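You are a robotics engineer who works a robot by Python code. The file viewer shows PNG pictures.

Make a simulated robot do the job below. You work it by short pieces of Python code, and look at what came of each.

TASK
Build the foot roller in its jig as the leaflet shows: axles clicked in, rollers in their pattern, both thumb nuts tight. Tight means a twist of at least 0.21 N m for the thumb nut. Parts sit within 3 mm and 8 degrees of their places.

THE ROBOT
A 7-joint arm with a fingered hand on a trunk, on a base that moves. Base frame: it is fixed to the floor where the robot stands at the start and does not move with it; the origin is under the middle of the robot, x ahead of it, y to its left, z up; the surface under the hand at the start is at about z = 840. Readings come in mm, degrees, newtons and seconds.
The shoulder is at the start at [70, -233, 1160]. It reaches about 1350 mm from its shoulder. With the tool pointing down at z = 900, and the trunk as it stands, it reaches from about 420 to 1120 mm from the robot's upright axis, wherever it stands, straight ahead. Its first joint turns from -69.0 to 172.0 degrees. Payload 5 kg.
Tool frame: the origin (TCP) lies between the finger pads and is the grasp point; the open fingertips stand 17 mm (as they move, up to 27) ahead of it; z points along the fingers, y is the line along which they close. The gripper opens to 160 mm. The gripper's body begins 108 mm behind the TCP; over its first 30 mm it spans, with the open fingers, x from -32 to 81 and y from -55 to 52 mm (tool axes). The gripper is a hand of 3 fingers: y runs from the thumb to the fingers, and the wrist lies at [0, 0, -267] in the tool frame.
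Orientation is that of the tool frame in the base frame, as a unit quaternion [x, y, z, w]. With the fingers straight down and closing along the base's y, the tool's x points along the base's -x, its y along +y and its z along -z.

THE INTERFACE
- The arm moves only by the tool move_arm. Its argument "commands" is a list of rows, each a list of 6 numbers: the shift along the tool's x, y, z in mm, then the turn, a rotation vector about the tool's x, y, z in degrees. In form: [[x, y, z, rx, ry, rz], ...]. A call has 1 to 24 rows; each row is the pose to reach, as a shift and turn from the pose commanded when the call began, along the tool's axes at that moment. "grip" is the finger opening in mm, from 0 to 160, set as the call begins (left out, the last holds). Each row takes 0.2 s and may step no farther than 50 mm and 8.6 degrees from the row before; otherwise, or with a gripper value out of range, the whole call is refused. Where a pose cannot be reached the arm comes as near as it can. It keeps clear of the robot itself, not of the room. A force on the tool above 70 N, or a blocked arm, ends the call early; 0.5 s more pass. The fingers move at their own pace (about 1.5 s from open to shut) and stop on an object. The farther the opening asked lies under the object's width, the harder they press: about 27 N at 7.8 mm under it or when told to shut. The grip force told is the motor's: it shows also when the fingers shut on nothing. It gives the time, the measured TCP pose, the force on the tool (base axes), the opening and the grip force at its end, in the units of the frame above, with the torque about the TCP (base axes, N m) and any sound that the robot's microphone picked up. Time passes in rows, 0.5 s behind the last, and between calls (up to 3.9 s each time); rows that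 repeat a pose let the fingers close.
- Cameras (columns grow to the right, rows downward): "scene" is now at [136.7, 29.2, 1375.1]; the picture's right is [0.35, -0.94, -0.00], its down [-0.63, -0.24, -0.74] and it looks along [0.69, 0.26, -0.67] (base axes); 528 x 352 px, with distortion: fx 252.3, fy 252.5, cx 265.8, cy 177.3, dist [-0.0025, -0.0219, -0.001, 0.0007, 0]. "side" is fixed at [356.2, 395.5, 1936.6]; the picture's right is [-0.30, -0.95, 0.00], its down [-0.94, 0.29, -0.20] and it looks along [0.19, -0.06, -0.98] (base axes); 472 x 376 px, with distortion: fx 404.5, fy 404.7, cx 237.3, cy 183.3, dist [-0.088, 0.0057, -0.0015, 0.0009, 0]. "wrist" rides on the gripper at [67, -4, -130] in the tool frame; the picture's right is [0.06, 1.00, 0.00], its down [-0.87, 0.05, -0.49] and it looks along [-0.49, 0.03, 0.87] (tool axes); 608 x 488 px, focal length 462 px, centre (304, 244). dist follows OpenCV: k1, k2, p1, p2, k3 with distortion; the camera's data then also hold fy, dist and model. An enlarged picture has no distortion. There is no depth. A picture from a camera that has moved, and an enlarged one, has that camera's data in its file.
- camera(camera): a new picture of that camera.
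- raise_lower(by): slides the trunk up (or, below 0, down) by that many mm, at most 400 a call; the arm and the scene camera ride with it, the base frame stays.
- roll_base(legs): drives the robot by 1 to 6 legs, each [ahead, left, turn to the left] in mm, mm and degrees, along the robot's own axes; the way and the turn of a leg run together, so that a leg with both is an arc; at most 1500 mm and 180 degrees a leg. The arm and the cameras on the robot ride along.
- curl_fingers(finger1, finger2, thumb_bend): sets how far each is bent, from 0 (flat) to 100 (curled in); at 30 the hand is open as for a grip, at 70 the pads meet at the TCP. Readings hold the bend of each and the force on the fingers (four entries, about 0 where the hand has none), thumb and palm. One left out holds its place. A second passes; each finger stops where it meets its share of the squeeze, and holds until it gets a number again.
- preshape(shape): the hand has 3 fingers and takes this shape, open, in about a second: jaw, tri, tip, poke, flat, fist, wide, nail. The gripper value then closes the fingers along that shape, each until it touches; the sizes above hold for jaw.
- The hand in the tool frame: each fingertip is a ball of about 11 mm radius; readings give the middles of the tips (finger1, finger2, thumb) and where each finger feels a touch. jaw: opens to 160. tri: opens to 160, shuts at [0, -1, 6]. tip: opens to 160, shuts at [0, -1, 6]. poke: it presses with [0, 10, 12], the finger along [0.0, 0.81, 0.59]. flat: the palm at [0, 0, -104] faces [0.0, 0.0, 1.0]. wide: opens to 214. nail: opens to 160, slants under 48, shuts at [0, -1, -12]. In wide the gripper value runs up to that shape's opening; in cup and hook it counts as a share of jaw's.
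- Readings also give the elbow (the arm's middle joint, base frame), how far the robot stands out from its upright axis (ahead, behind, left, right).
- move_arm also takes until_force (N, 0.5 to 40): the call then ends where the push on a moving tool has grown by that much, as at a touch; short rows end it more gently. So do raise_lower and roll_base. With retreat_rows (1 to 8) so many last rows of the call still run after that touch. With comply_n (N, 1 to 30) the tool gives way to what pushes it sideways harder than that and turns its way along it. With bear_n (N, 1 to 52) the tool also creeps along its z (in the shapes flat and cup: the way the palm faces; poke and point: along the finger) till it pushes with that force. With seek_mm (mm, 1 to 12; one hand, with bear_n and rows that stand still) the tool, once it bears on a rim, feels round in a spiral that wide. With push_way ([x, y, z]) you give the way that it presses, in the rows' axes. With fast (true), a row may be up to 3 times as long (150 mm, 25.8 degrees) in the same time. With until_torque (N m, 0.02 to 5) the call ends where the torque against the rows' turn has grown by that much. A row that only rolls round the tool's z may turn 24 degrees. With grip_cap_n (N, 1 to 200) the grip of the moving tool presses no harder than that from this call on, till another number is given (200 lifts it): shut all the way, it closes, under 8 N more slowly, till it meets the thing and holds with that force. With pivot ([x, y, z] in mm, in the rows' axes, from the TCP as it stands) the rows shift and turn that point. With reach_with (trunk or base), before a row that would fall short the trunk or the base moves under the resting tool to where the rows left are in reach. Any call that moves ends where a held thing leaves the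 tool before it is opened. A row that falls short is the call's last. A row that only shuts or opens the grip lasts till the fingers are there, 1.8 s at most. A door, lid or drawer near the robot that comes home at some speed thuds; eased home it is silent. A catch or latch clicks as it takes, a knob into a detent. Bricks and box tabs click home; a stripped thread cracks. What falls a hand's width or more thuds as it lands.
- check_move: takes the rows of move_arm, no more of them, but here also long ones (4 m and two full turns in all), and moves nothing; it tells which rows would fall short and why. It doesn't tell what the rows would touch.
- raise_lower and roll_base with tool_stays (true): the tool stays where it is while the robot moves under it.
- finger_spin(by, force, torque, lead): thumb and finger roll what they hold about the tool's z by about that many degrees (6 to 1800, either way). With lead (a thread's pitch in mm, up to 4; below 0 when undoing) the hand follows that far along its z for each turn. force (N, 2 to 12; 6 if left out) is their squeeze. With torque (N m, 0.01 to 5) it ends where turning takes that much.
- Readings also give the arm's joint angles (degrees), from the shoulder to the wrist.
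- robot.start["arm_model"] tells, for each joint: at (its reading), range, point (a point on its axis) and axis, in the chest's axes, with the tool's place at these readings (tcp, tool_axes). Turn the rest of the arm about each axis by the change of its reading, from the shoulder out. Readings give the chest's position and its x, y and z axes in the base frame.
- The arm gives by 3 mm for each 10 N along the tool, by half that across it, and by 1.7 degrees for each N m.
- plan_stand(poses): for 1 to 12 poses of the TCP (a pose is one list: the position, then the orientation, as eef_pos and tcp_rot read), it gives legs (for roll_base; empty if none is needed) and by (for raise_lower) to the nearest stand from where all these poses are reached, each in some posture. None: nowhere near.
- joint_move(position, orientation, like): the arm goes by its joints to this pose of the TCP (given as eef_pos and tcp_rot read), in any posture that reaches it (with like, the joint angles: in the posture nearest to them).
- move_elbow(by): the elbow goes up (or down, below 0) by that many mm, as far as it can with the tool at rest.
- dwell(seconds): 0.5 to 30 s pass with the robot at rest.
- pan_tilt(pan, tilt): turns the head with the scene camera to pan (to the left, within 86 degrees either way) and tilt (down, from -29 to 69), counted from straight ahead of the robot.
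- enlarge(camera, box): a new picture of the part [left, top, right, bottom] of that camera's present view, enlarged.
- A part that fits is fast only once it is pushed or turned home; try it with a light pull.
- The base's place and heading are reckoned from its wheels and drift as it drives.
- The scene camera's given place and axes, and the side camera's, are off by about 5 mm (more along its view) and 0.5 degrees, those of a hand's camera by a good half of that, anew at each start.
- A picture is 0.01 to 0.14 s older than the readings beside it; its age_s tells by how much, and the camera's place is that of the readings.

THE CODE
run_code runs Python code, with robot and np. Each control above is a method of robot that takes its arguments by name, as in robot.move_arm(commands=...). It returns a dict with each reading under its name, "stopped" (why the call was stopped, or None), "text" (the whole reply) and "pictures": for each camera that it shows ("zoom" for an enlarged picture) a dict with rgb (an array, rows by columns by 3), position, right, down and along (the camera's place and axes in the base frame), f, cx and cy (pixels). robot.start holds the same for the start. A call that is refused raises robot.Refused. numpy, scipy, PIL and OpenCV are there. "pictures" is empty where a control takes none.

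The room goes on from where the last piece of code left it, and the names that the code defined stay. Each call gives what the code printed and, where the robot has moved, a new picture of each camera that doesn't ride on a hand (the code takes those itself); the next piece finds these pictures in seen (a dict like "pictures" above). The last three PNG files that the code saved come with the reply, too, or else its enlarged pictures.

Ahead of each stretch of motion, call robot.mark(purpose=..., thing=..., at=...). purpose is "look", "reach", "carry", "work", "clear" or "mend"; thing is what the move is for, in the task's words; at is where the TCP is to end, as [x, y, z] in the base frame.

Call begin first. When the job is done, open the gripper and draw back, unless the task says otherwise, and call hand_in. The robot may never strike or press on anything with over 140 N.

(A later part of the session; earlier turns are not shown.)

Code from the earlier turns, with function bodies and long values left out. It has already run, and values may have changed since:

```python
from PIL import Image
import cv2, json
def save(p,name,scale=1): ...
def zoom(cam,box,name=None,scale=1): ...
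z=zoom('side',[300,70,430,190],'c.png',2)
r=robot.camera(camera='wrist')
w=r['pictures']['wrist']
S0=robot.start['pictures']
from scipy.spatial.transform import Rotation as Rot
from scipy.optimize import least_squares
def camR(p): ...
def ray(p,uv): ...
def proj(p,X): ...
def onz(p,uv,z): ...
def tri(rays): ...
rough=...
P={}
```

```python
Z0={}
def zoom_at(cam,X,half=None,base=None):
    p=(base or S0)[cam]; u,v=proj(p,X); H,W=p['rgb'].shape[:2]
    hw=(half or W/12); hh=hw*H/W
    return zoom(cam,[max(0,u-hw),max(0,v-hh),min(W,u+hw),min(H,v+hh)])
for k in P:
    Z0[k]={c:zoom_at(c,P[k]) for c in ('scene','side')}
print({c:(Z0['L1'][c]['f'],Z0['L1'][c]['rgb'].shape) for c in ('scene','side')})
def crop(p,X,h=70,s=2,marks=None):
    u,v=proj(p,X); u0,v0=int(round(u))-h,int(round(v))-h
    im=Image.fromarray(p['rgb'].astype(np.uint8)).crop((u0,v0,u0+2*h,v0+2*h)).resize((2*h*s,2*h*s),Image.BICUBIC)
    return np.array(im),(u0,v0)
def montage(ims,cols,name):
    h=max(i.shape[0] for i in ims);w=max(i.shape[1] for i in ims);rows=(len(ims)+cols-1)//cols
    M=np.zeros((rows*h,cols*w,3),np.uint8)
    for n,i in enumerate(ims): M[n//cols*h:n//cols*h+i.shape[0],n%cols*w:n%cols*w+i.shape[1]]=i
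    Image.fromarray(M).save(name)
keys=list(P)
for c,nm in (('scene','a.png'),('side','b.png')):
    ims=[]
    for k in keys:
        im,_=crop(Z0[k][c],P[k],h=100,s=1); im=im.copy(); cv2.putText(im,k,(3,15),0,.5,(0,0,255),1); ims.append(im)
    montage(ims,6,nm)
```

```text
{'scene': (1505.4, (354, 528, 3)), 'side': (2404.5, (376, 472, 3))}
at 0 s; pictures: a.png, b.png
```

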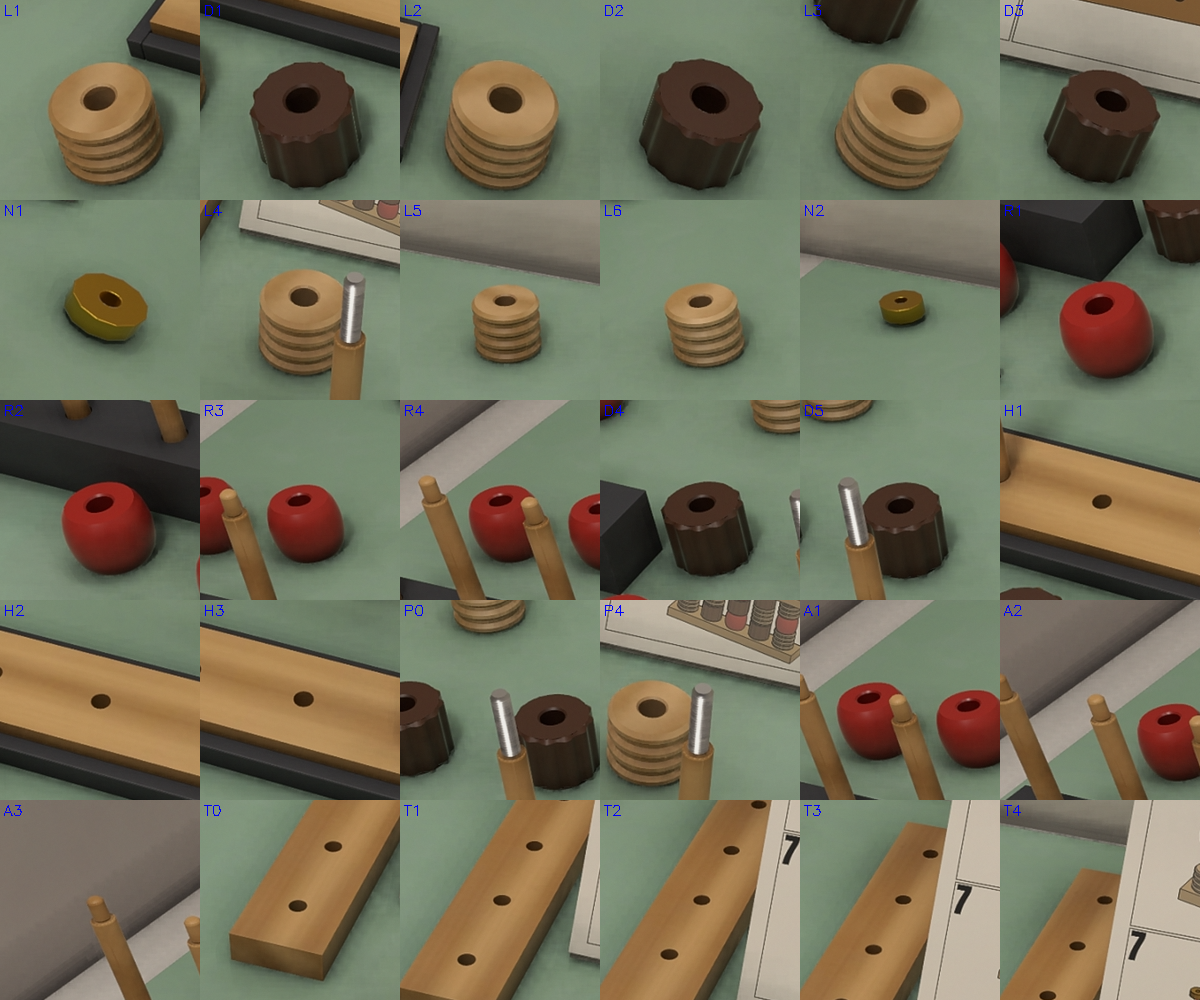

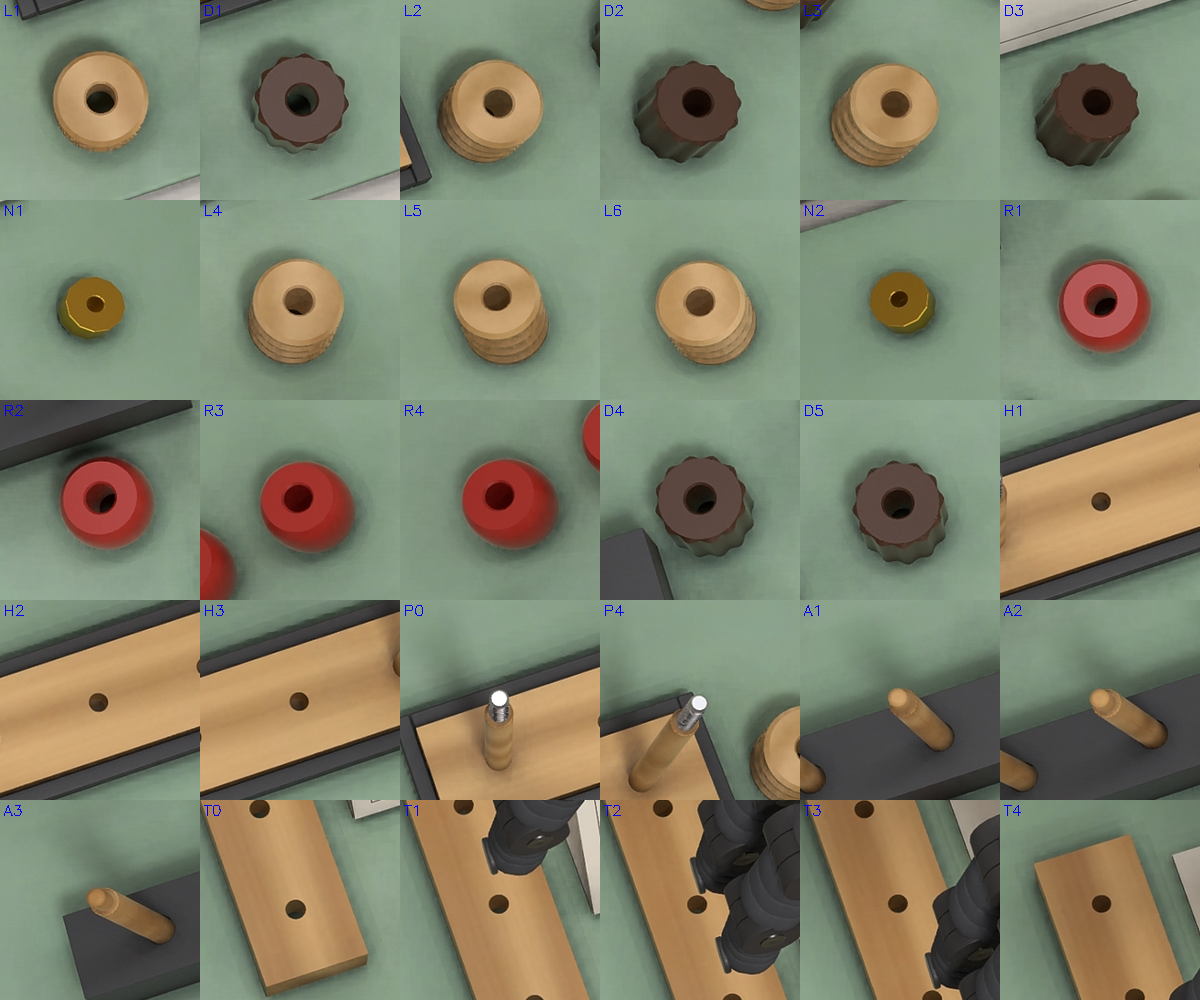

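```python
from scipy.ndimage import map_coordinates, gaussian_filter
from scipy.optimize import minimize
def sample(p,X,img=None):
    uv=np.atleast_2d(proj(p,X)); img=p['rgb'].astype(float) if img is None else img
    return np.stack([map_coordinates(img[...,c],[uv[:,1]-.5,uv[:,0]-.5],order=1,mode='nearest') for c in range(img.shape[2])],-1)
def rectify(p,C,half=30,s=4):
    g=(np.arange(int(2*half*s))+.5)/s-half
    yy,xx=np.meshgrid(-g,-g)   # rows: -x ; cols: -y
    X=np.c_[C[0]+xx.ravel(),C[1]+yy.ravel(),np.full(xx.size,C[2])]
    return sample(p,X).reshape(len(g),len(g),3)
TH=np.linspace(0,2*np.pi,48,endpoint=False)
def circ_score(p,img,c,z,r,dr,sign,th=TH):
    e=np.c_[np.cos(th),np.sin(th),0*th]; C=np.array([c[0],c[1],z])
    a=sample(p,C+e*(r+dr),img);b=sample(p,C+e*(r-dr),img)
    d=(a-b).sum(1)*sign if sign else np.linalg.norm(a-b,axis=1)
    return np.mean(np.sign(d)*np.sqrt(np.abs(d)))
def fitcirc(p,C,r,sign=1,search=5,dr=0.6,rr=0.15,th=TH):
    img=np.log(gaussian_filter(p['rgb'].astype(float),(0.7,0.7,0))+12)
    best=(-9,)
    for dx in np.arange(-search,search+.01,0.75):
        for dy in np.arange(-search,search+.01,0.75):
            s=circ_score(p,img,(C[0]+dx,C[1]+dy),C[2],r,max(dr,0.9),sign,th)
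            if s>best[0]: best=(s,C[0]+dx,C[1]+dy)
    f=lambda v:-circ_score(p,img,v[:2],C[2],np.clip(v[2],r*(1-rr),r*(1+rr)),dr,sign,th)
    x0=np.array([best[1],best[2],r])
    o=minimize(f,x0,method='Nelder-Mead',options=dict(initial_simplex=np.vstack([x0,x0+np.eye(3)*.5]),xatol=.01,fatol=1e-5))
    return np.array([o.x[0],o.x[1],C[2]]),float(np.clip(o.x[2],r*(1-rr),r*(1+rr))),-o.fun
def drawc(im,off,s,p,C,r,col=(0,255,255)):
    th=np.linspace(0,2*np.pi,24,endpoint=False)
    for q in proj(p,C+r*np.c_[np.cos(th),np.sin(th),0*th]):
        cv2.circle(im,(int((q[0]-off[0])*s),int((q[1]-off[1])*s)),1,col,-1)
rad={'L':(7,1),'D':(7,1),'R':(7,1),'N':(4,1),'H':(4.2,1),'T':(4.5,1),'P':(3,0),'A':(3,0)}
OBS={}
for c,nm in (('scene','a.png'),('side','b.png')):
    ims=[]
    for k in keys:
        p=Z0[k][c]; r0,sg=rad[k[0]]
        C,r_,sc=fitcirc(p,P[k],r0,sg,search=7 if k[0] not in 'PA' else 4)
        OBS[k,c]=(C,r_); 
        im,off=crop(p,C,h=33,s=3); im=im.copy(); drawc(im,off,3,p,C,r_); cv2.putText(im,'%s %.1f'%(k,r_),(3,15),0,.5,(0,0,255),1); ims.append(im)
    montage(ims,6,nm)
```

```text
at 0 s; pictures: a.png, b.png
```

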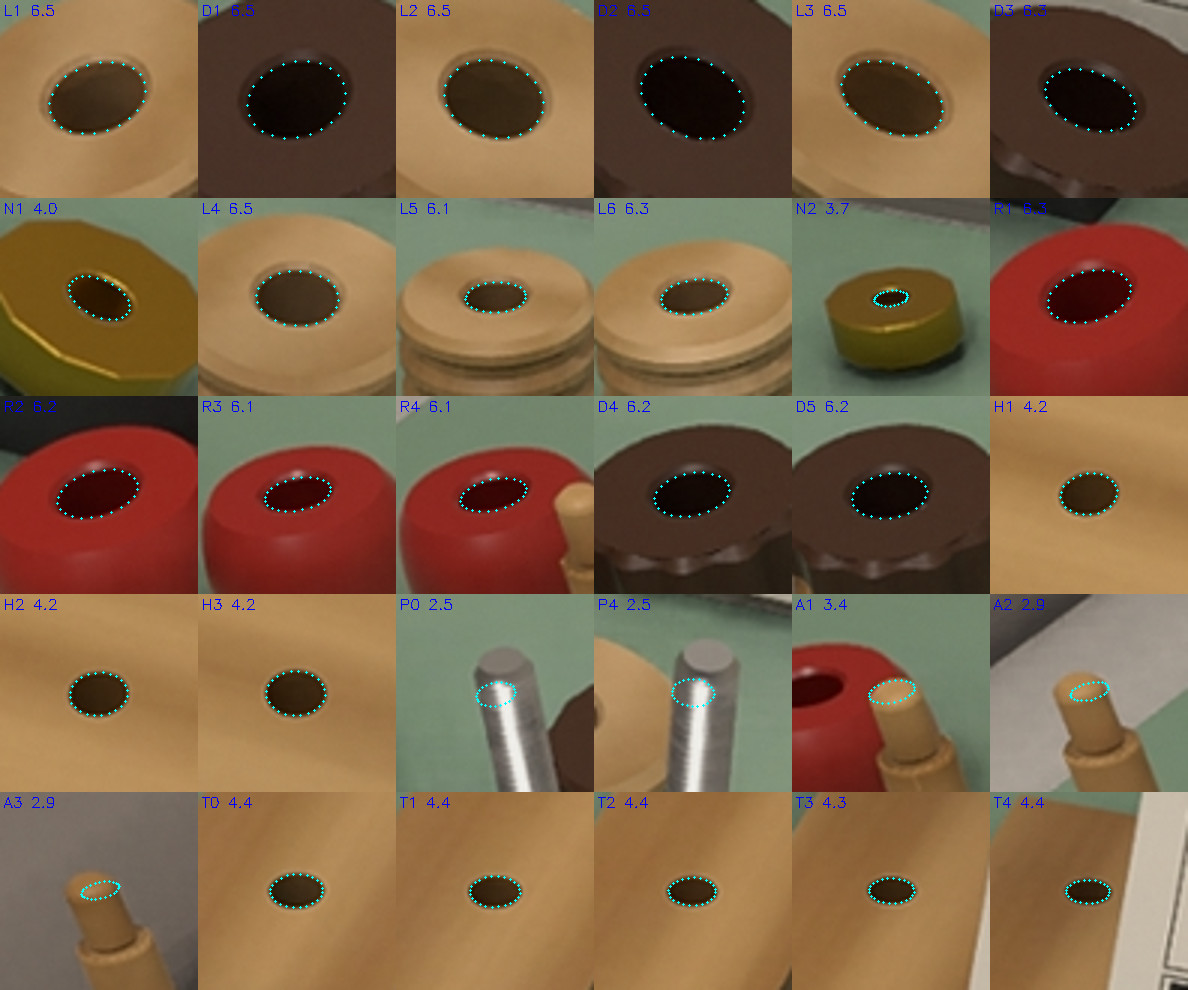

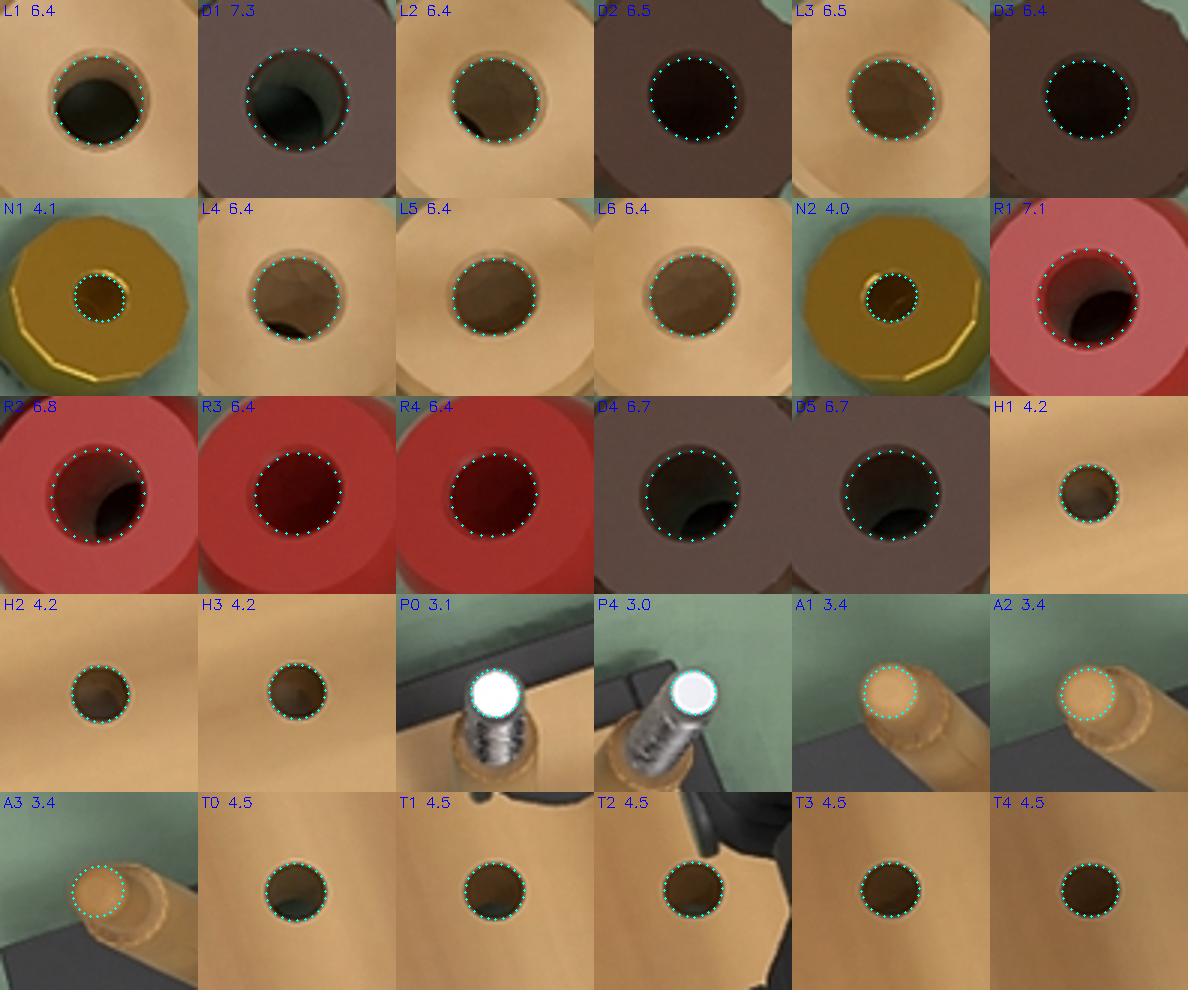

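```python
def meta(p): return {k:v for k,v in p.items() if k!='rgb'}
OB=[]  # (key, cam, meta, uv, weight)
for (k,c),(C,r_) in OBS.items():
    p=Z0[k][c]; uv=proj(p,C)
    man={'P0':(108,67),'P4':(114,62),'A1':(100,92),'A2':(87,88),'A3':(88,89)}
    if c=='scene' and k in man:
        _,off=crop(p,C,h=33,s=3); uv=np.array(off)+np.array(man[k])/3.
    OB.append((k,c,meta(p),uv,0.5 if k[0]=='A' else 1))
ims=[]
for k in ['L4','D5','L5','T0','T1','T2','T3','T4']:
    X=P[k].copy()
    p=zoom_at('wrist',X,half=60); r0,sg=rad[k[0]]
    C,r_,sc=fitcirc(p,X,r0,sg,search=14)
    OB.append((k,'wrist',meta(p),proj(p,C),1))
    im,off=crop(p,C,h=100,s=1); im=im.copy(); drawc(im,off,1,p,C,r_); cv2.putText(im,'%s %.1f'%(k,r_),(3,15),0,.5,(0,0,255),1); ims.append(im)
montage(ims,4,'a.png')
CAL={c:np.zeros(6) for c in ('scene','side','wrist')}
def corr(p,cam,d=None):
    d=CAL[cam] if d is None else d
    R=camR(p); R2=Rot.from_rotvec(np.radians(d[3:])).as_matrix()@R
    q=dict(p); q['position']=np.array(p['position'])+R.T@d[:3]; q['right'],q['down'],q['along']=R2; return q
def grp(k):
    return {'L':'rol','D':'rol','R':'rol','N':'nut','H':'H','T':'T','P':'P','A':'A'}.get(k[0],k)
def bundle(OB,extra=None,verbose=True):
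    ks=sorted({o[0] for o in OB}); gs=sorted({grp(k) for k in ks}); cams=list(CAL)
    x0=np.r_[np.concatenate([CAL[c] for c in cams]),np.concatenate([P[k][:2] for k in ks]),[np.mean([P[k][2] for k in ks if grp(k)==g]) for g in gs]]
    def unp(x):
        cal={c:x[6*i:6*i+6] for i,c in enumerate(cams)}; zz=dict(zip(gs,x[18+2*len(ks):]))
        return cal,{k:np.r_[x[18+2*i:20+2*i],zz[grp(k)]] for i,k in enumerate(ks)}
    pre=[]
    for k,c,m,uv,wt in OB:
        o,d=ray(m,uv); R=camR(m); pre.append((k,c,o,R,R@d,wt))
    def res(x,det=False):
        cal,pts=unp(x); Rc={c:Rot.from_rotvec(np.radians(cal[c][3:])).as_matrix() for c in cams}; out=[]
        for k,c,o,R,dc,wt in pre:
            v=Rc[c]@(R@(pts[k]-o)-cal[c][:3]); e=(v[:2]/v[2]-dc[:2]/dc[2])*v[2]
            out.append(e if det else e*wt/0.3)
        if det: return out
        for c in cams:
            s=np.array([4,4,7,.5,.5,.5])*(0.55 if c=='wrist' else 1); out.append(cal[c]/s)
        if extra: out.append(np.array(extra(pts)))
        return np.concatenate(out)
    o=least_squares(res,x0,loss='soft_l1',f_scale=2.); cal,pts=unp(o.x)
    cov=np.linalg.inv(o.jac.T@o.jac); sd=np.sqrt(np.diag(cov))
    for c in cams: CAL[c]=cal[c].copy()
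    P.update(pts)
    E=res(o.x,True)
    if verbose:
        for i,c in enumerate(cams): print(c,cal[c],'sd',sd[6*i:6*i+6],'rms',np.sqrt(np.mean([e@e for e,ob in zip(E,OB) if ob[1]==c])).round(2))
        for i,k in enumerate(ks): print(k,pts[k],sd[18+2*i:20+2*i],[ (ob[1][:2],round(float(np.linalg.norm(e)),1)) for e,ob in zip(E,OB) if ob[0]==k])
        print(dict(zip(gs,sd[18+2*len(ks):].round(2))))
    return E
E=bundle(OB)
```

```text
scene [ 3.16  2.04 11.15  0.42 -0.17  0.06] sd [2.63 3.17 4.07 0.07 0.17 0.15] rms 0.12
side [ 2.36 -2.61 -5.18 -0.09  0.06  0.08] sd [2.9  2.84 6.18 0.14 0.13 0.21] rms 0.1
wrist [ 1.77 -0.54 -2.47 -0.06 -0.04 -0.22] sd [2.12 1.97 3.42 0.18 0.22 0.2 ] rms 0.09
A1 [615.39 543.95 975.83] [3.13 3.8 ] [('sc', 0.3), ('si', 0.2)]
A2 [613.76 604.01 975.83] [3.23 4.24] [('sc', 0.2), ('si', 0.2)]
A3 [612.44 664.38 975.83] [3.33 4.7 ] [('sc', 0.2), ('si', 0.2)]
D1 [457.87 275.31 880.84] [2.62 2.37] [('sc', 0.2), ('si', 0.2)]
D2 [547.88 -31.77 880.84] [2.86 3.19] [('sc', 0.0), ('si', 0.0)]
D3 [684.19 -87.56 880.84] [3.44 3.63] [('sc', 0.0), ('si', 0.0)]
D4 [643.56 476.63 880.84] [3.19 3.38] [('sc', 0.0), ('si', 0.0)]
D5 [661.26 397.7  880.84] [3.18 2.94] [('sc', 0.1), ('si', 0.1), ('wr', 0.1)]
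H1 [542.18 282.53 865.62] [2.71 2.42] [('sc', 0.0), ('si', 0.0)]
H2 [543.54 230.28 865.62] [2.71 2.34] [('sc', 0.1), ('si', 0.1)]
H3 [544.97 178.06 865.62] [2.71 2.36] [('sc', 0.1), ('si', 0.1)]
L1 [458.45 351.09 880.84] [2.66 2.62] [('sc', 0.1), ('si', 0.1)]
L2 [534.64  50.59 880.84] [2.74 2.74] [('sc', 0.1), ('si', 0.1)]
L3 [ 606.04 -102.21  880.84] [3.12 3.67] [('sc', 0.1), ('si', 0.1)]
L4 [654.89 175.7  880.84] [3.07 2.44] [('sc', 0.0), ('si', 0.1), ('wr', 0.1)]
L5 [893.1  416.66 880.84] [4.7  3.38] [('sc', 0.2), ('si', 0.1), ('wr', 0.1)]
L6 [771.15 507.08 880.84] [3.92 3.71] [('sc', 0.0), ('si', 0.0)]
N1 [ 663.81 -194.75  861.22] [3.53 4.38] [('sc', 0.1), ('si', 0.1)]
N2 [919.92 668.23 861.22] [5.2  5.06] [('sc', 0.1), ('si', 0.1)]
P0 [540.99 334.82 999.79] [2.62 2.51] [('sc', 0.1), ('si', 0.1)]
P4 [546.43 125.66 999.79] [2.62 2.41] [('sc', 0.1), ('si', 0.1)]
R1 [553.86 463.96 880.84] [2.87 3.25] [('sc', 0.2), ('si', 0.1)]
R2 [561.85 550.87 880.84] [3.01 3.84] [('sc', 0.1), ('si', 0.1)]
R3 [737.21 622.81 880.84] [3.87 4.49] [('sc', 0.1), ('si', 0.1)]
R4 [723.37 684.3  880.84] [3.9  4.95] [('sc', 0.1), ('si', 0.1)]
T0 [685.9  275.37 865.53] [3.24 2.53] [('sc', 0.0), ('si', 0.1), ('wr', 0.1)]
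T1 [738.17 276.78 865.53] [3.54 2.6 ] [('sc', 0.2), ('si', 0.1), ('wr', 0.0)]
T2 [790.4  278.2  865.53] [3.88 2.69] [('sc', 0.1), ('si', 0.1), ('wr', 0.0)]
T3 [842.76 279.67 865.53] [4.25 2.79] [('sc', 0.0), ('si', 0.1), ('wr', 0.1)]
T4 [894.99 280.98 865.53] [4.65 2.9 ] [('sc', 0.0), ('si', 0.1), ('wr', 0.1)]
{'A': np.float64(4.62), 'H': np.float64(5.37), 'P': np.float64(4.44), 'T': np.float64(5.38), 'nut': np.float64(5.44), 'rol': np.float64(5.25)}
at 0 s; pictures: a.png
```

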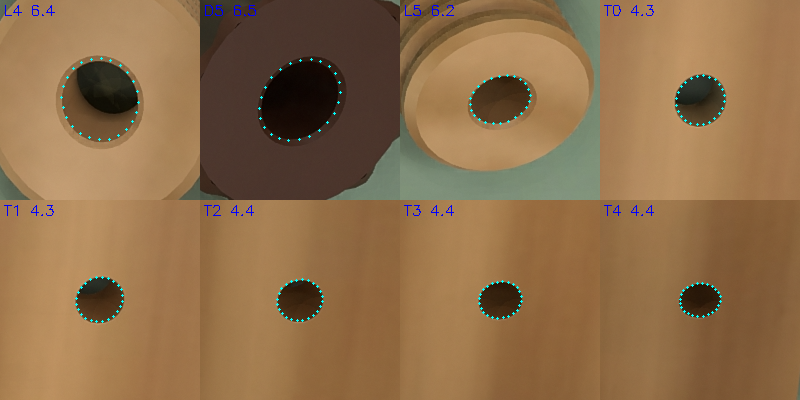

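```python
def vrect(p,C,halfw=30,z0=835,z1=900,s=6):
    # picture on the vertical plane through C that faces the camera, with ticks
    o=np.array(p['position']); n=(np.array(C)-o)[:2]; n/=np.linalg.norm(n); t=np.array([n[1],-n[0],0])
    a=(np.arange(int(2*halfw*s))+.5)/s-halfw; zz=z1-(np.arange(int((z1-z0)*s))+.5)/s
    A,Zz=np.meshgrid(a,zz); X=np.c_[C[0]+A.ravel()*t[0],C[1]+A.ravel()*t[1],Zz.ravel()]
    im=sample(p,X).reshape(len(zz),len(a),3).astype(np.uint8).copy()
    for z in range(int(np.ceil(z0/5)*5),int(z1),5):
        y=int((z1-z)*s); cv2.line(im,(0,y),(14 if z%10==0 else 7,y),(0,0,255),1)
        if z%10==0: cv2.putText(im,str(z),(16,y+4),0,.4,(0,0,255),1)
    for x in range(-int(halfw//5*5),int(halfw)+1,5):
        u=int((x+halfw)*s); cv2.line(im,(u,0),(u,14 if x%10==0 else 7),(0,0,255),1)
    return im
def zc(cam,X,half=None,base=None): return corr(zoom_at(cam,X,half,base),cam)
ims=[]
for k in ['A1','P0','P4']:
    X=P[k].copy(); X[2]=930
    ims.append(vrect(zc('scene',X,half=60),X,halfw=30,z0=835,z1=1010,s=5))
montage(ims,3,'a.png')
ims=[]
for k in ['L6','D4','R3','N2','L2','D2','R1','N1']:
    X=P[k].copy(); ims.append(vrect(corr(Z0[k]['scene'],'scene'),X,halfw=27,z0=820,z1=905,s=5))
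montage(ims,4,'b.png')
def topview(p,C,half=30,s=4,tick=10):
    im=rectify(p,C,half,s).astype(np.uint8).copy(); n=im.shape[0]
    for x in range(int(np.ceil((C[0]-half)/tick)*tick),int(C[0]+half),tick):
        v=int((C[0]+half-x)*s); cv2.line(im,(0,v),(8,v),(0,0,255),1); cv2.putText(im,str(x),(10,v+4),0,.35,(0,0,255),1)
    for y in range(int(np.ceil((C[1]-half)/tick)*tick),int(C[1]+half),tick):
        u=int((C[1]+half-y)*s); cv2.line(im,(u,0),(u,8),(0,0,255),1); cv2.putText(im,str(y),(u-10,20),0,.35,(0,0,255),1)
    return im
Image.fromarray(topview(corr(S0['side'],'side'),np.array([680,250,865.]),half=560,s=1,tick=50)).save('c.png')
```

```text
at 0 s; pictures: a.png, b.png, c.png
```

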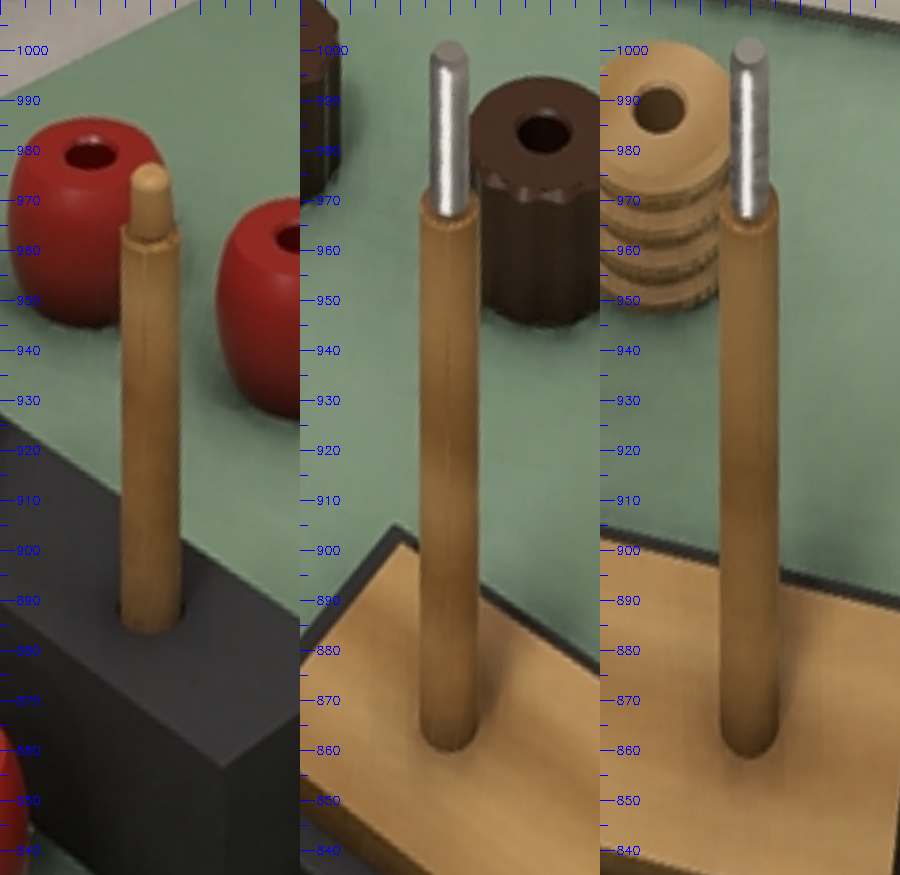

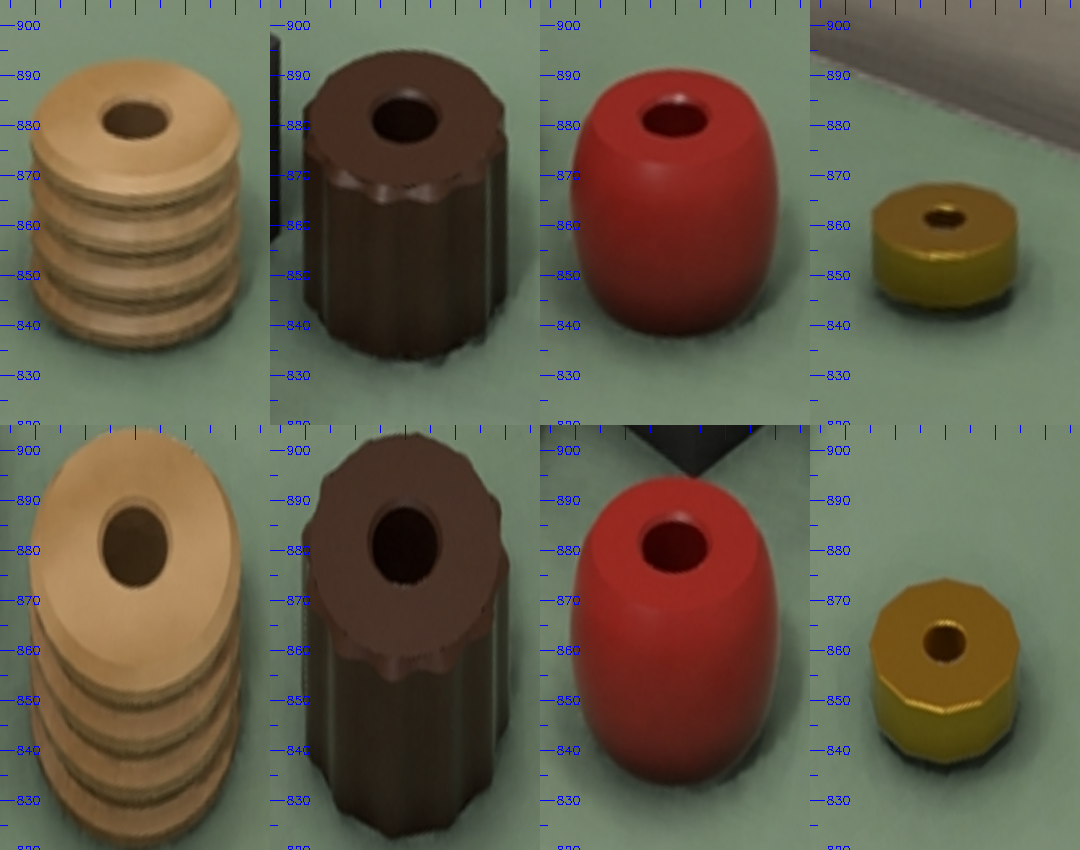

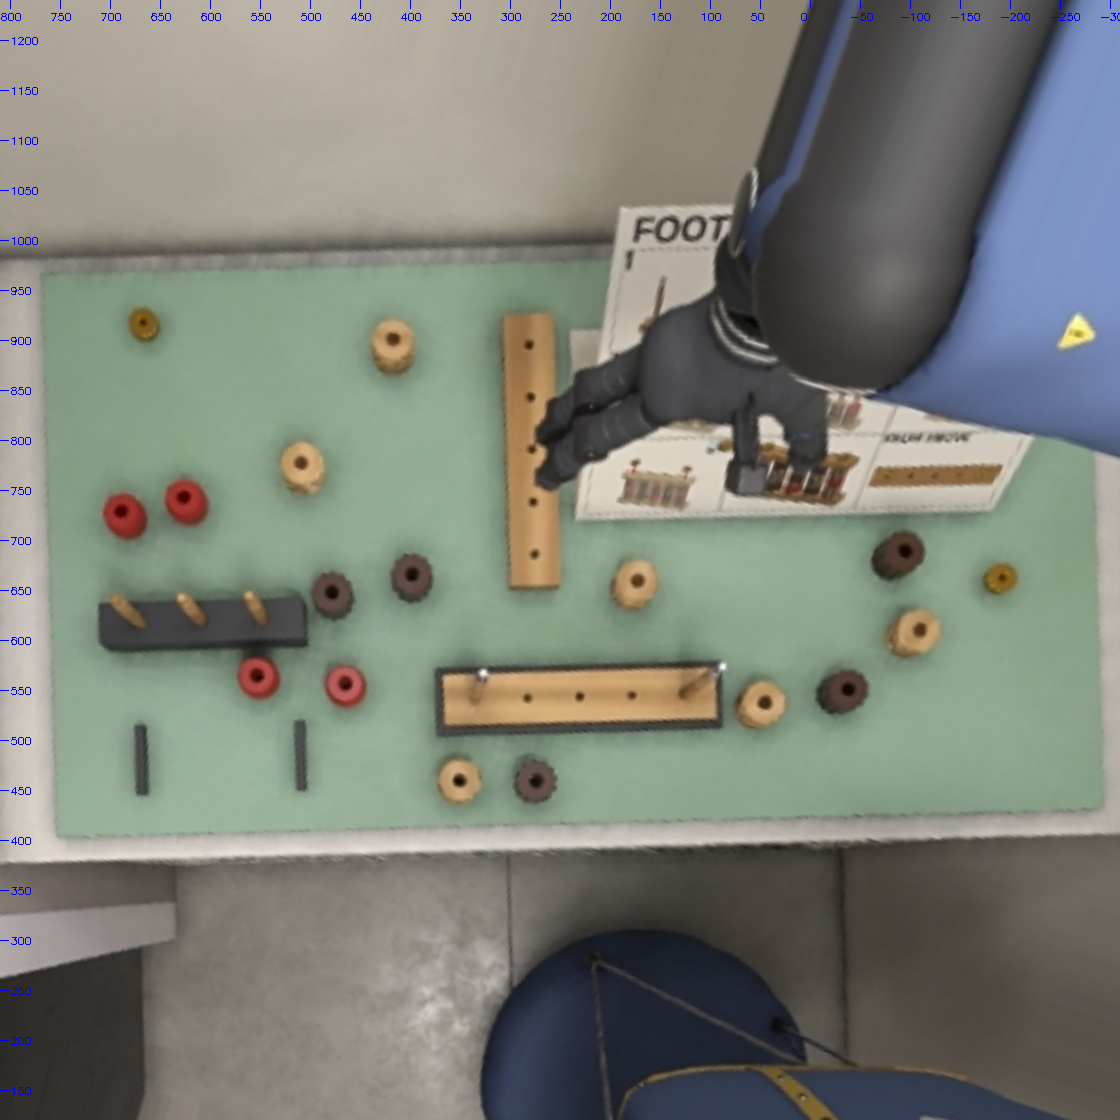

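```python
sc=corr(S0['scene'],'scene'); sd=corr(S0['side'],'side'); wr=corr(S0['wrist'],'wrist')
print('leaflet TL',tri([ray(sc,np.array([720,161])/2.5),ray(sd,np.array([591,57])/2.5),ray(wr,np.array([491,708])/1.5)]))
print('leaflet BL',tri([ray(sc,np.array([676,413])/2.5),ray(sd,np.array([632,303])/2.5),ray(wr,np.array([487,205])/1.5)]))
print('leaflet BR',tri([ray(sc,np.array([1034,491])/2.5),ray(sd,np.array([971,198])/2.5)]))
print('table FL',tri([ray(sc,np.array([103,488])/2.5),ray(sd,np.array([207,757])/2.5)]))
print('table BL',tri([ray(sc,np.array([414,258])/2.5),ray(sd,np.array([83,249])/2.5)]))
print('mat FL',tri([ray(sc,np.array([155,482])/2.5),ray(sd,np.array([254,718])/2.5)]))
print('mat FR',tri([ray(sc,np.array([1207,806])/2.5),ray(sd,np.array([1154,408])/2.5)]))
print('table FR',onz(sc,np.array([1291,872])/2.5,842),'BR',onz(sc,np.array([1150,385])/2.5,842))
print('floor pts', onz(sd,np.array([386,780])/2.5,0),onz(sd,np.array([358,793])/2.5,0),onz(sd,np.array([395,930])/2.5,0),onz(sd,np.array([372,715])/2.5,0),onz(sd,np.array([960,515])/2.5,0),onz(sd,np.array([1030,690])/2.5,0))
print('floor scene',onz(sc,np.array([300,822])/2.5,0),onz(sc,np.array([322,793])/2.5,0),onz(sc,np.array([345,765])/2.5,0))
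def Rdown(yaw):  # yaw 0: as at the start
    return Rot.from_euler('z',yaw,degrees=True)*Rot.from_quat([0,1,0,0])
def pose(X,yaw): return [float(v) for v in X]+[float(v) for v in Rdown(yaw).as_quat()]
ps=[pose([920,668,868],90),pose([723,684,878],90),pose([612,664,1030],90),pose([664,-195,868],90),pose([458,275,878],90),pose([546,125,1060],90),pose([893,417,878],90),pose([790,278,875],0)]
r=robot.plan_stand(poses=ps); print(r['text'])
```

```text
leaflet TL (array([ 877.38,  235.69, 1113.02]), array([0.13, 1.1 , 1.11]))
leaflet BL (array([725.51, 232.82, 852.72]), array([1.31, 0.85, 1.31]))
leaflet BR (array([ 732.22, -185.68,  858.89]), array([0.41, 0.41]))
table FL (array([379.92, 822.39, 835.  ]), array([0.09, 0.09]))
table BL (array([994.72, 838.14, 835.31]), array([1.31, 1.31]))
mat FL (array([405.45, 759.25, 843.78]), array([0.37, 0.37]))
mat FR (array([ 433.85, -300.94,  850.58]), array([0.23, 0.23]))
table FR [ 404.87 -363.24  842.  ] BR [1024.99 -355.16  842.  ]
floor pts [261.01 829.02   0.  ] [253.05 885.95   0.  ] [ -3.58 886.55   0.  ] [383.66 822.55   0.  ] [ 411.03 -374.27    0.  ] [  53.22 -385.14    0.  ]
floor scene [262.19 833.91   0.  ] [321.1  831.11   0.  ] [382.23 824.93   0.  ]
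legs: [[0.0, 225.0, 0.0], [0.0, 0.0, 15.0]]
by: 0.0
at 0 s; pictures: scene, side
```

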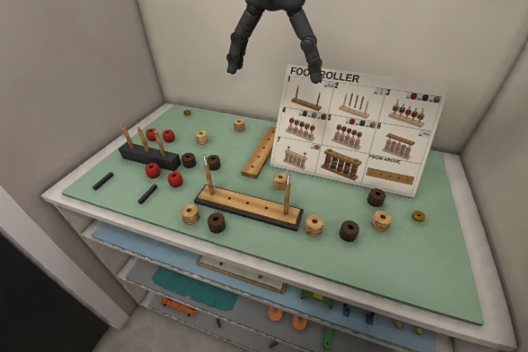

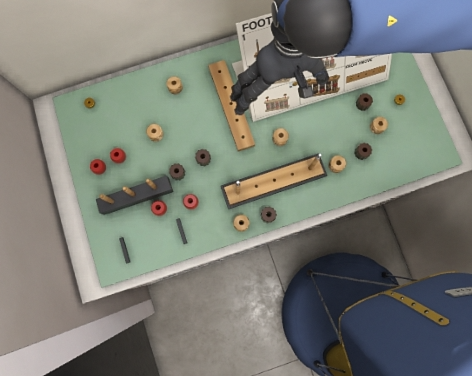

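```python
AM=robot.start['arm_model']; q0=np.array(AM['at']); RG=np.array(AM['range']); PT=np.array(AM['point']); AX=np.array(AM['axis']); AX/=np.linalg.norm(AX,axis=1)[:,None]
TA=np.array(AM['tool_axes']).T
def rodr(a,t):
    K=np.array([[0,-a[2],a[1]],[a[2],0,-a[0]],[-a[1],a[0],0]]); return np.eye(3)+np.sin(t)*K+(1-np.cos(t))*K@K
def fk(q):
    R=np.eye(3);t=np.zeros(3);pts=[]
    for i in range(7):
        pts.append(R@PT[i]+t); Ri=rodr(AX[i],np.radians(q[i]-q0[i])); t=R@(PT[i]-Ri@PT[i])+t; R=R@Ri
    return R@np.array(AM['tcp'])+t,R@TA,pts
def ik(X,Rm,stand,qi,w=0.02):
    bx,by,th,dz=stand; Rb=Rot.from_euler('z',th,degrees=True).as_matrix(); c=np.array([bx,by,1158.6+dz])+Rb@[4.6,0,0]
    Xc=Rb.T@(np.array(X)-c); Rc=Rb.T@Rm
    mid=RG.mean(1); hw=(RG[:,1]-RG[:,0])/2
    def f(q):
        p,R,_=fk(q); return np.r_[p-Xc,Rot.from_matrix(R@Rc.T).as_rotvec()*300,w*(q-qi)*0.3,1.0*((q-mid)/hw)**4]
    o=least_squares(f,np.clip(qi,RG[:,0]+.1,RG[:,1]-.1),bounds=(RG[:,0],RG[:,1])); p,R,pts=fk(o.x)
    return o.x,np.linalg.norm(o.fun[:6]),Rb@pts[3]+c
tg={'N2':([920,668,868],90),'R4':([723,684,878],90),'A3':([612,664,1030],90),'N1':([664,-195,868],90),'D1':([458,275,878],90),'P4':([546,125,1060],90),'P4l':([546,125,900],90),'P0':([541,335,1060],90),'L5':([893,417,878],90),'T2':([790,278,875],0),'D2':([548,-32,878],90)}
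for st in [(0,225,15,0),(0,330,10,0),(0,330,20,0),(0,330,10,150),(0,400,0,150),(0,330,20,150)]:
    print(st)
    for k,(X,yw) in tg.items():
        q,e,el=ik(X,Rdown(yw).as_matrix(),st,q0+np.array([-30,10,0,0,20,20,-60])); print('  ',k,q.round(0),round(e,1),el.round(0))
```

```text
(0, 225, 15, 0)
   N2 [ 102.  -22. -147.   26.  -65.   59.  -18.] 3.9 [ 556.  375. 1238.]
   R4 [ 112.  -11. -120.   69.  -65.   33.    6.] 0.0 [ 586.  282. 1353.]
   A3 [ 128.   -7. -115.   85.  -63.   41.   18.] 0.0 [ 528.  237. 1490.]
   N1 [ 146.   78. -147.  120.  -84.    9.  -38.] 16.1 [ 367. -481. 1258.]
   D1 [ 122.   27. -114.  143.  -63.   11.   38.] 0.0 [ 616.  -79. 1422.]
   P4 [ 146.   48. -121.  137.  -73.   34.    9.] 0.0 [ 459. -300. 1484.]
   P4l [ 128.   49. -122.  141.  -70.   14.   13.] 0.0 [ 542. -285. 1390.]
   P0 [ 137.   26. -112.  126.  -65.   34.   25.] 0.0 [ 534.  -91. 1533.]
   L5 [ 113.   12. -125.   75.  -66.   29.  -12.] 0.0 [ 651.   72. 1358.]
   T2 [ 117.   29. -123.  102.  -67.   19.   85.] 0.0 [ 634. -100. 1374.]
   D2 [ 135.   70. -131.  142.  -81.   11.   -8.] 0.0 [ 426. -438. 1298.]
(0, 330, 10, 0)
   N2 [ 107.  -14. -133.   43.  -67.   45.  -19.] 0.0 [ 593.  368. 1292.]
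   R4 [ 114.   -5. -118.   81.  -64.   29.    7.] 0.0 [ 600.  287. 1374.]
   A3 [ 130.   -2. -113.   95.  -62.   37.   18.] 0.0 [ 533.  243. 1507.]
   N1 [ 145.   78. -147.  111.  -84.    9.  -52.] 15.5 [ 306. -405. 1256.]
   D1 [ 145.   16. -147.  144.  -31.   12.   25.] 17.0 [ 464.   39. 1590.]
   P4 [ 150.   53. -126.  136.  -77.   34.   -4.] 0.0 [ 378. -277. 1463.]
   P4l [ 131.   56. -125.  140.  -73.   14.   -1.] 0.0 [ 453. -280. 1368.]
   P0 [ 139.   32. -113.  130.  -66.   34.   17.] 0.0 [ 486.  -90. 1524.]
   L5 [ 114.   15. -125.   80.  -66.   28.  -16.] 0.0 [ 633.   90. 1364.]
   T2 [ 118.   33. -123.  104.  -68.   19.   78.] 0.0 [ 593.  -81. 1372.]
   D2 [ 142.   75. -138.  137.  -84.   10.  -23.] 0.0 [ 323. -394. 1274.]
(0, 330, 20, 0)
   N2 [ 109.    2. -128.   57.  -68.   36.  -14.] 0.0 [ 647.  333. 1319.]
   R4 [ 115.    7. -120.   88.  -64.   26.   11.] 0.0 [ 641.  281. 1382.]
   A3 [ 130.    8. -116.  101.  -63.   35.   22.] 0.0 [ 573.  240. 1509.]
   N1 [ 141.   85. -147.  104.  -84.    4.  -52.] 132.7 [ 400. -365. 1196.]
   D1 [ 143.   31. -147.  144.  -43.   16.   25.] 48.5 [ 540.   -5. 1535.]
   P4 [ 164.   63. -136.  141.  -84.   35.   -4.] 0.0 [ 409. -289. 1418.]
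   P4l [ 151.   64. -147.  144.  -72.   15.   -0.] 5.5 [ 460. -279. 1374.]
   P0 [ 143.   42. -117.  135.  -70.   34.   21.] 0.0 [ 526.  -97. 1502.]
   L5 [ 116.   29. -126.   87.  -68.   24.  -14.] 0.0 [ 666.   68. 1362.]
   T2 [ 121.   46. -126.  109.  -71.   16.   79.] 0.0 [ 618.  -98. 1356.]
   D2 [ 147.   76. -147.  140.  -84.    8.  -13.] 85.1 [ 435. -333. 1275.]
(0, 330, 10, 150)
   N2 [  95.  -15. -129.   37.  -67.   34.  -22.] 0.0 [ 606.  376. 1330.]
   R4 [ 101.   -6. -118.   78.  -64.   17.    4.] 0.0 [ 634.  295. 1401.]
   A3 [ 117.   -3. -114.   97.  -62.   24.   20.] 0.0 [ 596.  260. 1551.]
   N1 [ 101.   83. -113.  109.  -78.   -2.  -54.] 0.0 [ 309. -413. 1316.]
   D1 [ 105.   32. -122.  143.  -65.  -10.   25.] 0.0 [ 630.  -70. 1419.]
   P4 [ 132.   56. -126.  140.  -73.   15.   -1.] 0.0 [ 449. -280. 1525.]
   P4l [ 109.   56. -123.  137.  -71.   -5.   -3.] 0.0 [ 506. -274. 1404.]
   P0 [ 124.   30. -116.  134.  -64.   16.   21.] 0.0 [ 569.  -64. 1582.]
   L5 [ 101.   16. -122.   77.  -64.   17.  -18.] 0.0 [ 664.   89. 1399.]
   T2 [ 103.   33. -120.  101.  -66.    7.   76.] 0.0 [ 629.  -81. 1403.]
   D2 [ 106.   78. -119.  133.  -78.   -7.  -27.] 0.0 [ 348. -395. 1333.]
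(0, 400, 0, 150)
   N2 [  95.  -22. -131.   36.  -66.   36.  -26.] 0.0 [ 581.  403. 1329.]
   R4 [ 101.  -10. -116.   79.  -64.   16.   -0.] 0.0 [ 609.  301. 1400.]
   A3 [ 117.   -6. -111.   99.  -62.   23.   16.] 0.0 [ 568.  264. 1554.]
   N1 [ 105.   70. -121.  100.  -73.    2.  -61.] 0.0 [ 286. -350. 1350.]
   D1 [ 105.   32. -121.  141.  -65.   -9.   14.] 0.0 [ 553.  -98. 1420.]
   P4 [ 130.   51. -125.  135.  -72.   16.  -11.] 0.0 [ 371. -251. 1535.]
   P4l [ 109.   52. -123.  132.  -69.   -3.  -14.] 0.0 [ 427. -255. 1412.]
   P0 [ 124.   28. -115.  132.  -64.   17.   12.] 0.0 [ 504.  -62. 1585.]
   L5 [ 101.    8. -121.   73.  -64.   19.  -24.] 0.0 [ 623.  119. 1397.]
   T2 [ 102.   26. -120.   96.  -65.    9.   69.] 0.0 [ 578.  -53. 1406.]
   D2 [ 107.   70. -122.  126.  -74.   -4.  -36.] 0.0 [ 290. -348. 1359.]
(0, 330, 20, 150)
   N2 [  97.    2. -124.   52.  -66.   26.  -16.] 0.0 [ 668.  337. 1357.]
   R4 [ 102.    7. -119.   85.  -63.   14.    9.] 0.0 [ 675.  293. 1412.]
   A3 [ 117.    8. -117.  104.  -62.   22.   24.] 0.0 [ 635.  263. 1555.]
   N1 [ 37.  99. -56. 113. -70.   0. -54.] 0.0 [ 317. -397. 1371.]
   D1 [ 120.   30. -147.  144.  -44.  -10.   25.] 21.4 [ 652.   37. 1533.]
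   P4 [ 152.   64. -147.  144.  -73.   16.   -0.] 5.3 [ 455. -280. 1529.]
   P4l [ 111.   71. -124.  142.  -76.   -7.   -2.] 0.0 [ 514. -286. 1367.]
   P0 [ 127.   41. -119.  139.  -67.   16.   24.] 0.0 [ 605.  -66. 1564.]
   L5 [ 102.   30. -122.   85.  -66.   13.  -15.] 0.0 [ 697.   70. 1399.]
   T2 [ 104.   47. -121.  107.  -68.    4.   77.] 0.0 [ 652.  -94. 1392.]
   D2 [ 49.  94. -63. 136. -78.  -8. -28.] 0.0 [ 340. -392. 1330.]
at 0 s; pictures: none, as the robot has not moved
```

```python
r=robot.check_move(commands=[[0,0,10,0,0,0],[120,0,100,0,0,-90]]); print(r['text'], r.keys())
def ik2(X,Rm,stand,qi,eg,marg=3):
    bx,by,th,dz=stand; Rb=Rot.from_euler('z',th,degrees=True).as_matrix(); c=np.array([bx,by,1158.6+dz])+Rb@[4.6,0,0]
    Xc=Rb.T@(np.array(X)-c); Rc=Rb.T@Rm; eg=Rb.T@np.array(eg)
    def f(q):
        p,R,pts=fk(q); return np.r_[p-Xc,Rot.from_matrix(R@Rc.T).as_rotvec()*300,0.004*(pts[3]@eg-1500)]
    o=least_squares(f,np.clip(qi,RG[:,0]+marg+.1,RG[:,1]-marg-.1),bounds=(RG[:,0]+marg,RG[:,1]-marg),max_nfev=80); p,R,pts=fk(o.x)
    return o.x,np.linalg.norm(o.fun[:6]),Rb@pts[3]+c
for st in [(0,0,0,0),(0,300,0,0),(0,400,0,0),(0,400,0,150),(0,460,0,100)]:
    print(st)
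    for k in ['N2','N1','D2','D1','P4','P4l']:
        X,yw=tg[k]
        q,e,el=ik2(X,Rdown(yw).as_matrix(),st,q0+np.array([-10,10,0,0,20,-10,-80]),[0,1,0]); print('  ',k,q.round(0),round(e,1),el.round(0))
```

```text
every row is in reach
fingertips at the last pose, as now bent (base frame): [[451.0, 193.0, 1070.0], [451.0, 223.0, 1070.0], [633.0, 208.0, 1072.0]] dict_keys(['stopped', 'text', 'every row is in reach', 'fingertips at the last pose, as now bent (base frame)', 'pictures'])
(0, 0, 0, 0)
   N2 [ 93. -20. -94.  49. -59.   4. -19.] 213.9 [ 584.   -5. 1190.]
   N1 [ 133.   28. -144.  120.  -47.   19.   -9.] 0.1 [ 458. -475. 1487.]
   D2 [ 142.    6. -144.  131.  -27.   18.   18.] 0.1 [ 437. -269. 1584.]
   D1 [ 144.  -20. -125.  116.  -21.   27.   46.] 0.0 [ 388.  -11. 1567.]
   P4 [ 164.  -10. -144.  118.   -1.   43.   36.] 0.0 [ 245. -108. 1680.]
   P4l [ 150.  -15. -144.  121.   -7.   26.   35.] 0.1 [ 361.  -68. 1612.]
(0, 300, 0, 0)
   N2 [ 100.  -20. -107.   39.  -77.   21.  -29.] 48.1 [ 579.  294. 1240.]
   N1 [ 135.   59. -144.  111.  -70.   15.  -46.] 0.0 [ 309. -402. 1357.]
   D2 [ 139.   51. -144.  134.  -62.   13.  -18.] 0.1 [ 333. -355. 1422.]
   D1 [ 148.    0. -144.  140.  -19.   13.   27.] 0.1 [ 392.   88. 1621.]
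   P4 [ 159.   27. -144.  132.  -44.   37.    0.] 0.1 [ 278. -170. 1625.]
   P4l [ 142.   28. -144.  135.  -43.   17.    3.] 0.1 [ 406. -173. 1541.]
(0, 400, 0, 0)
   N2 [ 104.  -20. -123.   38.  -76.   37.  -31.] 2.7 [ 576.  390. 1265.]
   N1 [ 136.   65. -144.  103.  -75.   14.  -59.] 0.0 [ 268. -334. 1321.]
   D2 [ 142.   64. -144.  129.  -73.   12.  -33.] 0.0 [ 258. -327. 1350.]
   D1 [107.  37. -98. 141. -81.  13.  14.] 21.1 [ 521. -140. 1295.]
   P4 [ 159.   40. -144.  131.  -59.   35.  -13.] 0.1 [ 257. -180. 1561.]
   P4l [ 142.   43. -144.  135.  -56.   16.  -10.] 0.1 [ 358. -197. 1477.]
(0, 400, 0, 150)
   N2 [  92.  -20. -120.   34.  -73.   26.  -33.] 4.5 [ 586.  391. 1310.]
   N1 [ 121.   65. -144.  101.  -63.    7.  -58.] 0.0 [ 305. -332. 1416.]
   D2 [ 123.   64. -144.  126.  -63.   -2.  -35.] 0.0 [ 309. -326. 1432.]
   D1 [ 121.   18. -144.  141.  -39.   -8.   14.] 0.1 [ 547.   20. 1568.]
   P4 [ 143.   43. -144.  135.  -56.   17.  -10.] 0.1 [ 352. -196. 1633.]
   P4l [ 123.   43. -144.  133.  -52.   -1.  -12.] 0.1 [ 443. -197. 1520.]
(0, 460, 0, 100)
   N2 [ 108.  -17. -144.   57.  -43.   44.   -5.] 0.0 [ 584.  410. 1398.]
   N1 [ 126.   68. -144.   97.  -69.   10.  -65.] 0.0 [ 270. -286. 1370.]
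   D2 [ 131.   71. -144.  124.  -72.    3.  -42.] 0.0 [ 241. -296. 1371.]
   D1 [  97.   45. -103.  141.  -81.   -1.    5.] 17.9 [ 492. -142. 1304.]
   P4 [ 149.   51. -144.  133.  -65.   22.  -19.] 0.1 [ 287. -191. 1566.]
   P4l [ 130.   52. -144.  133.  -59.    4.  -19.] 0.1 [ 368. -200. 1472.]
at 0 s; pictures: scene, side
```

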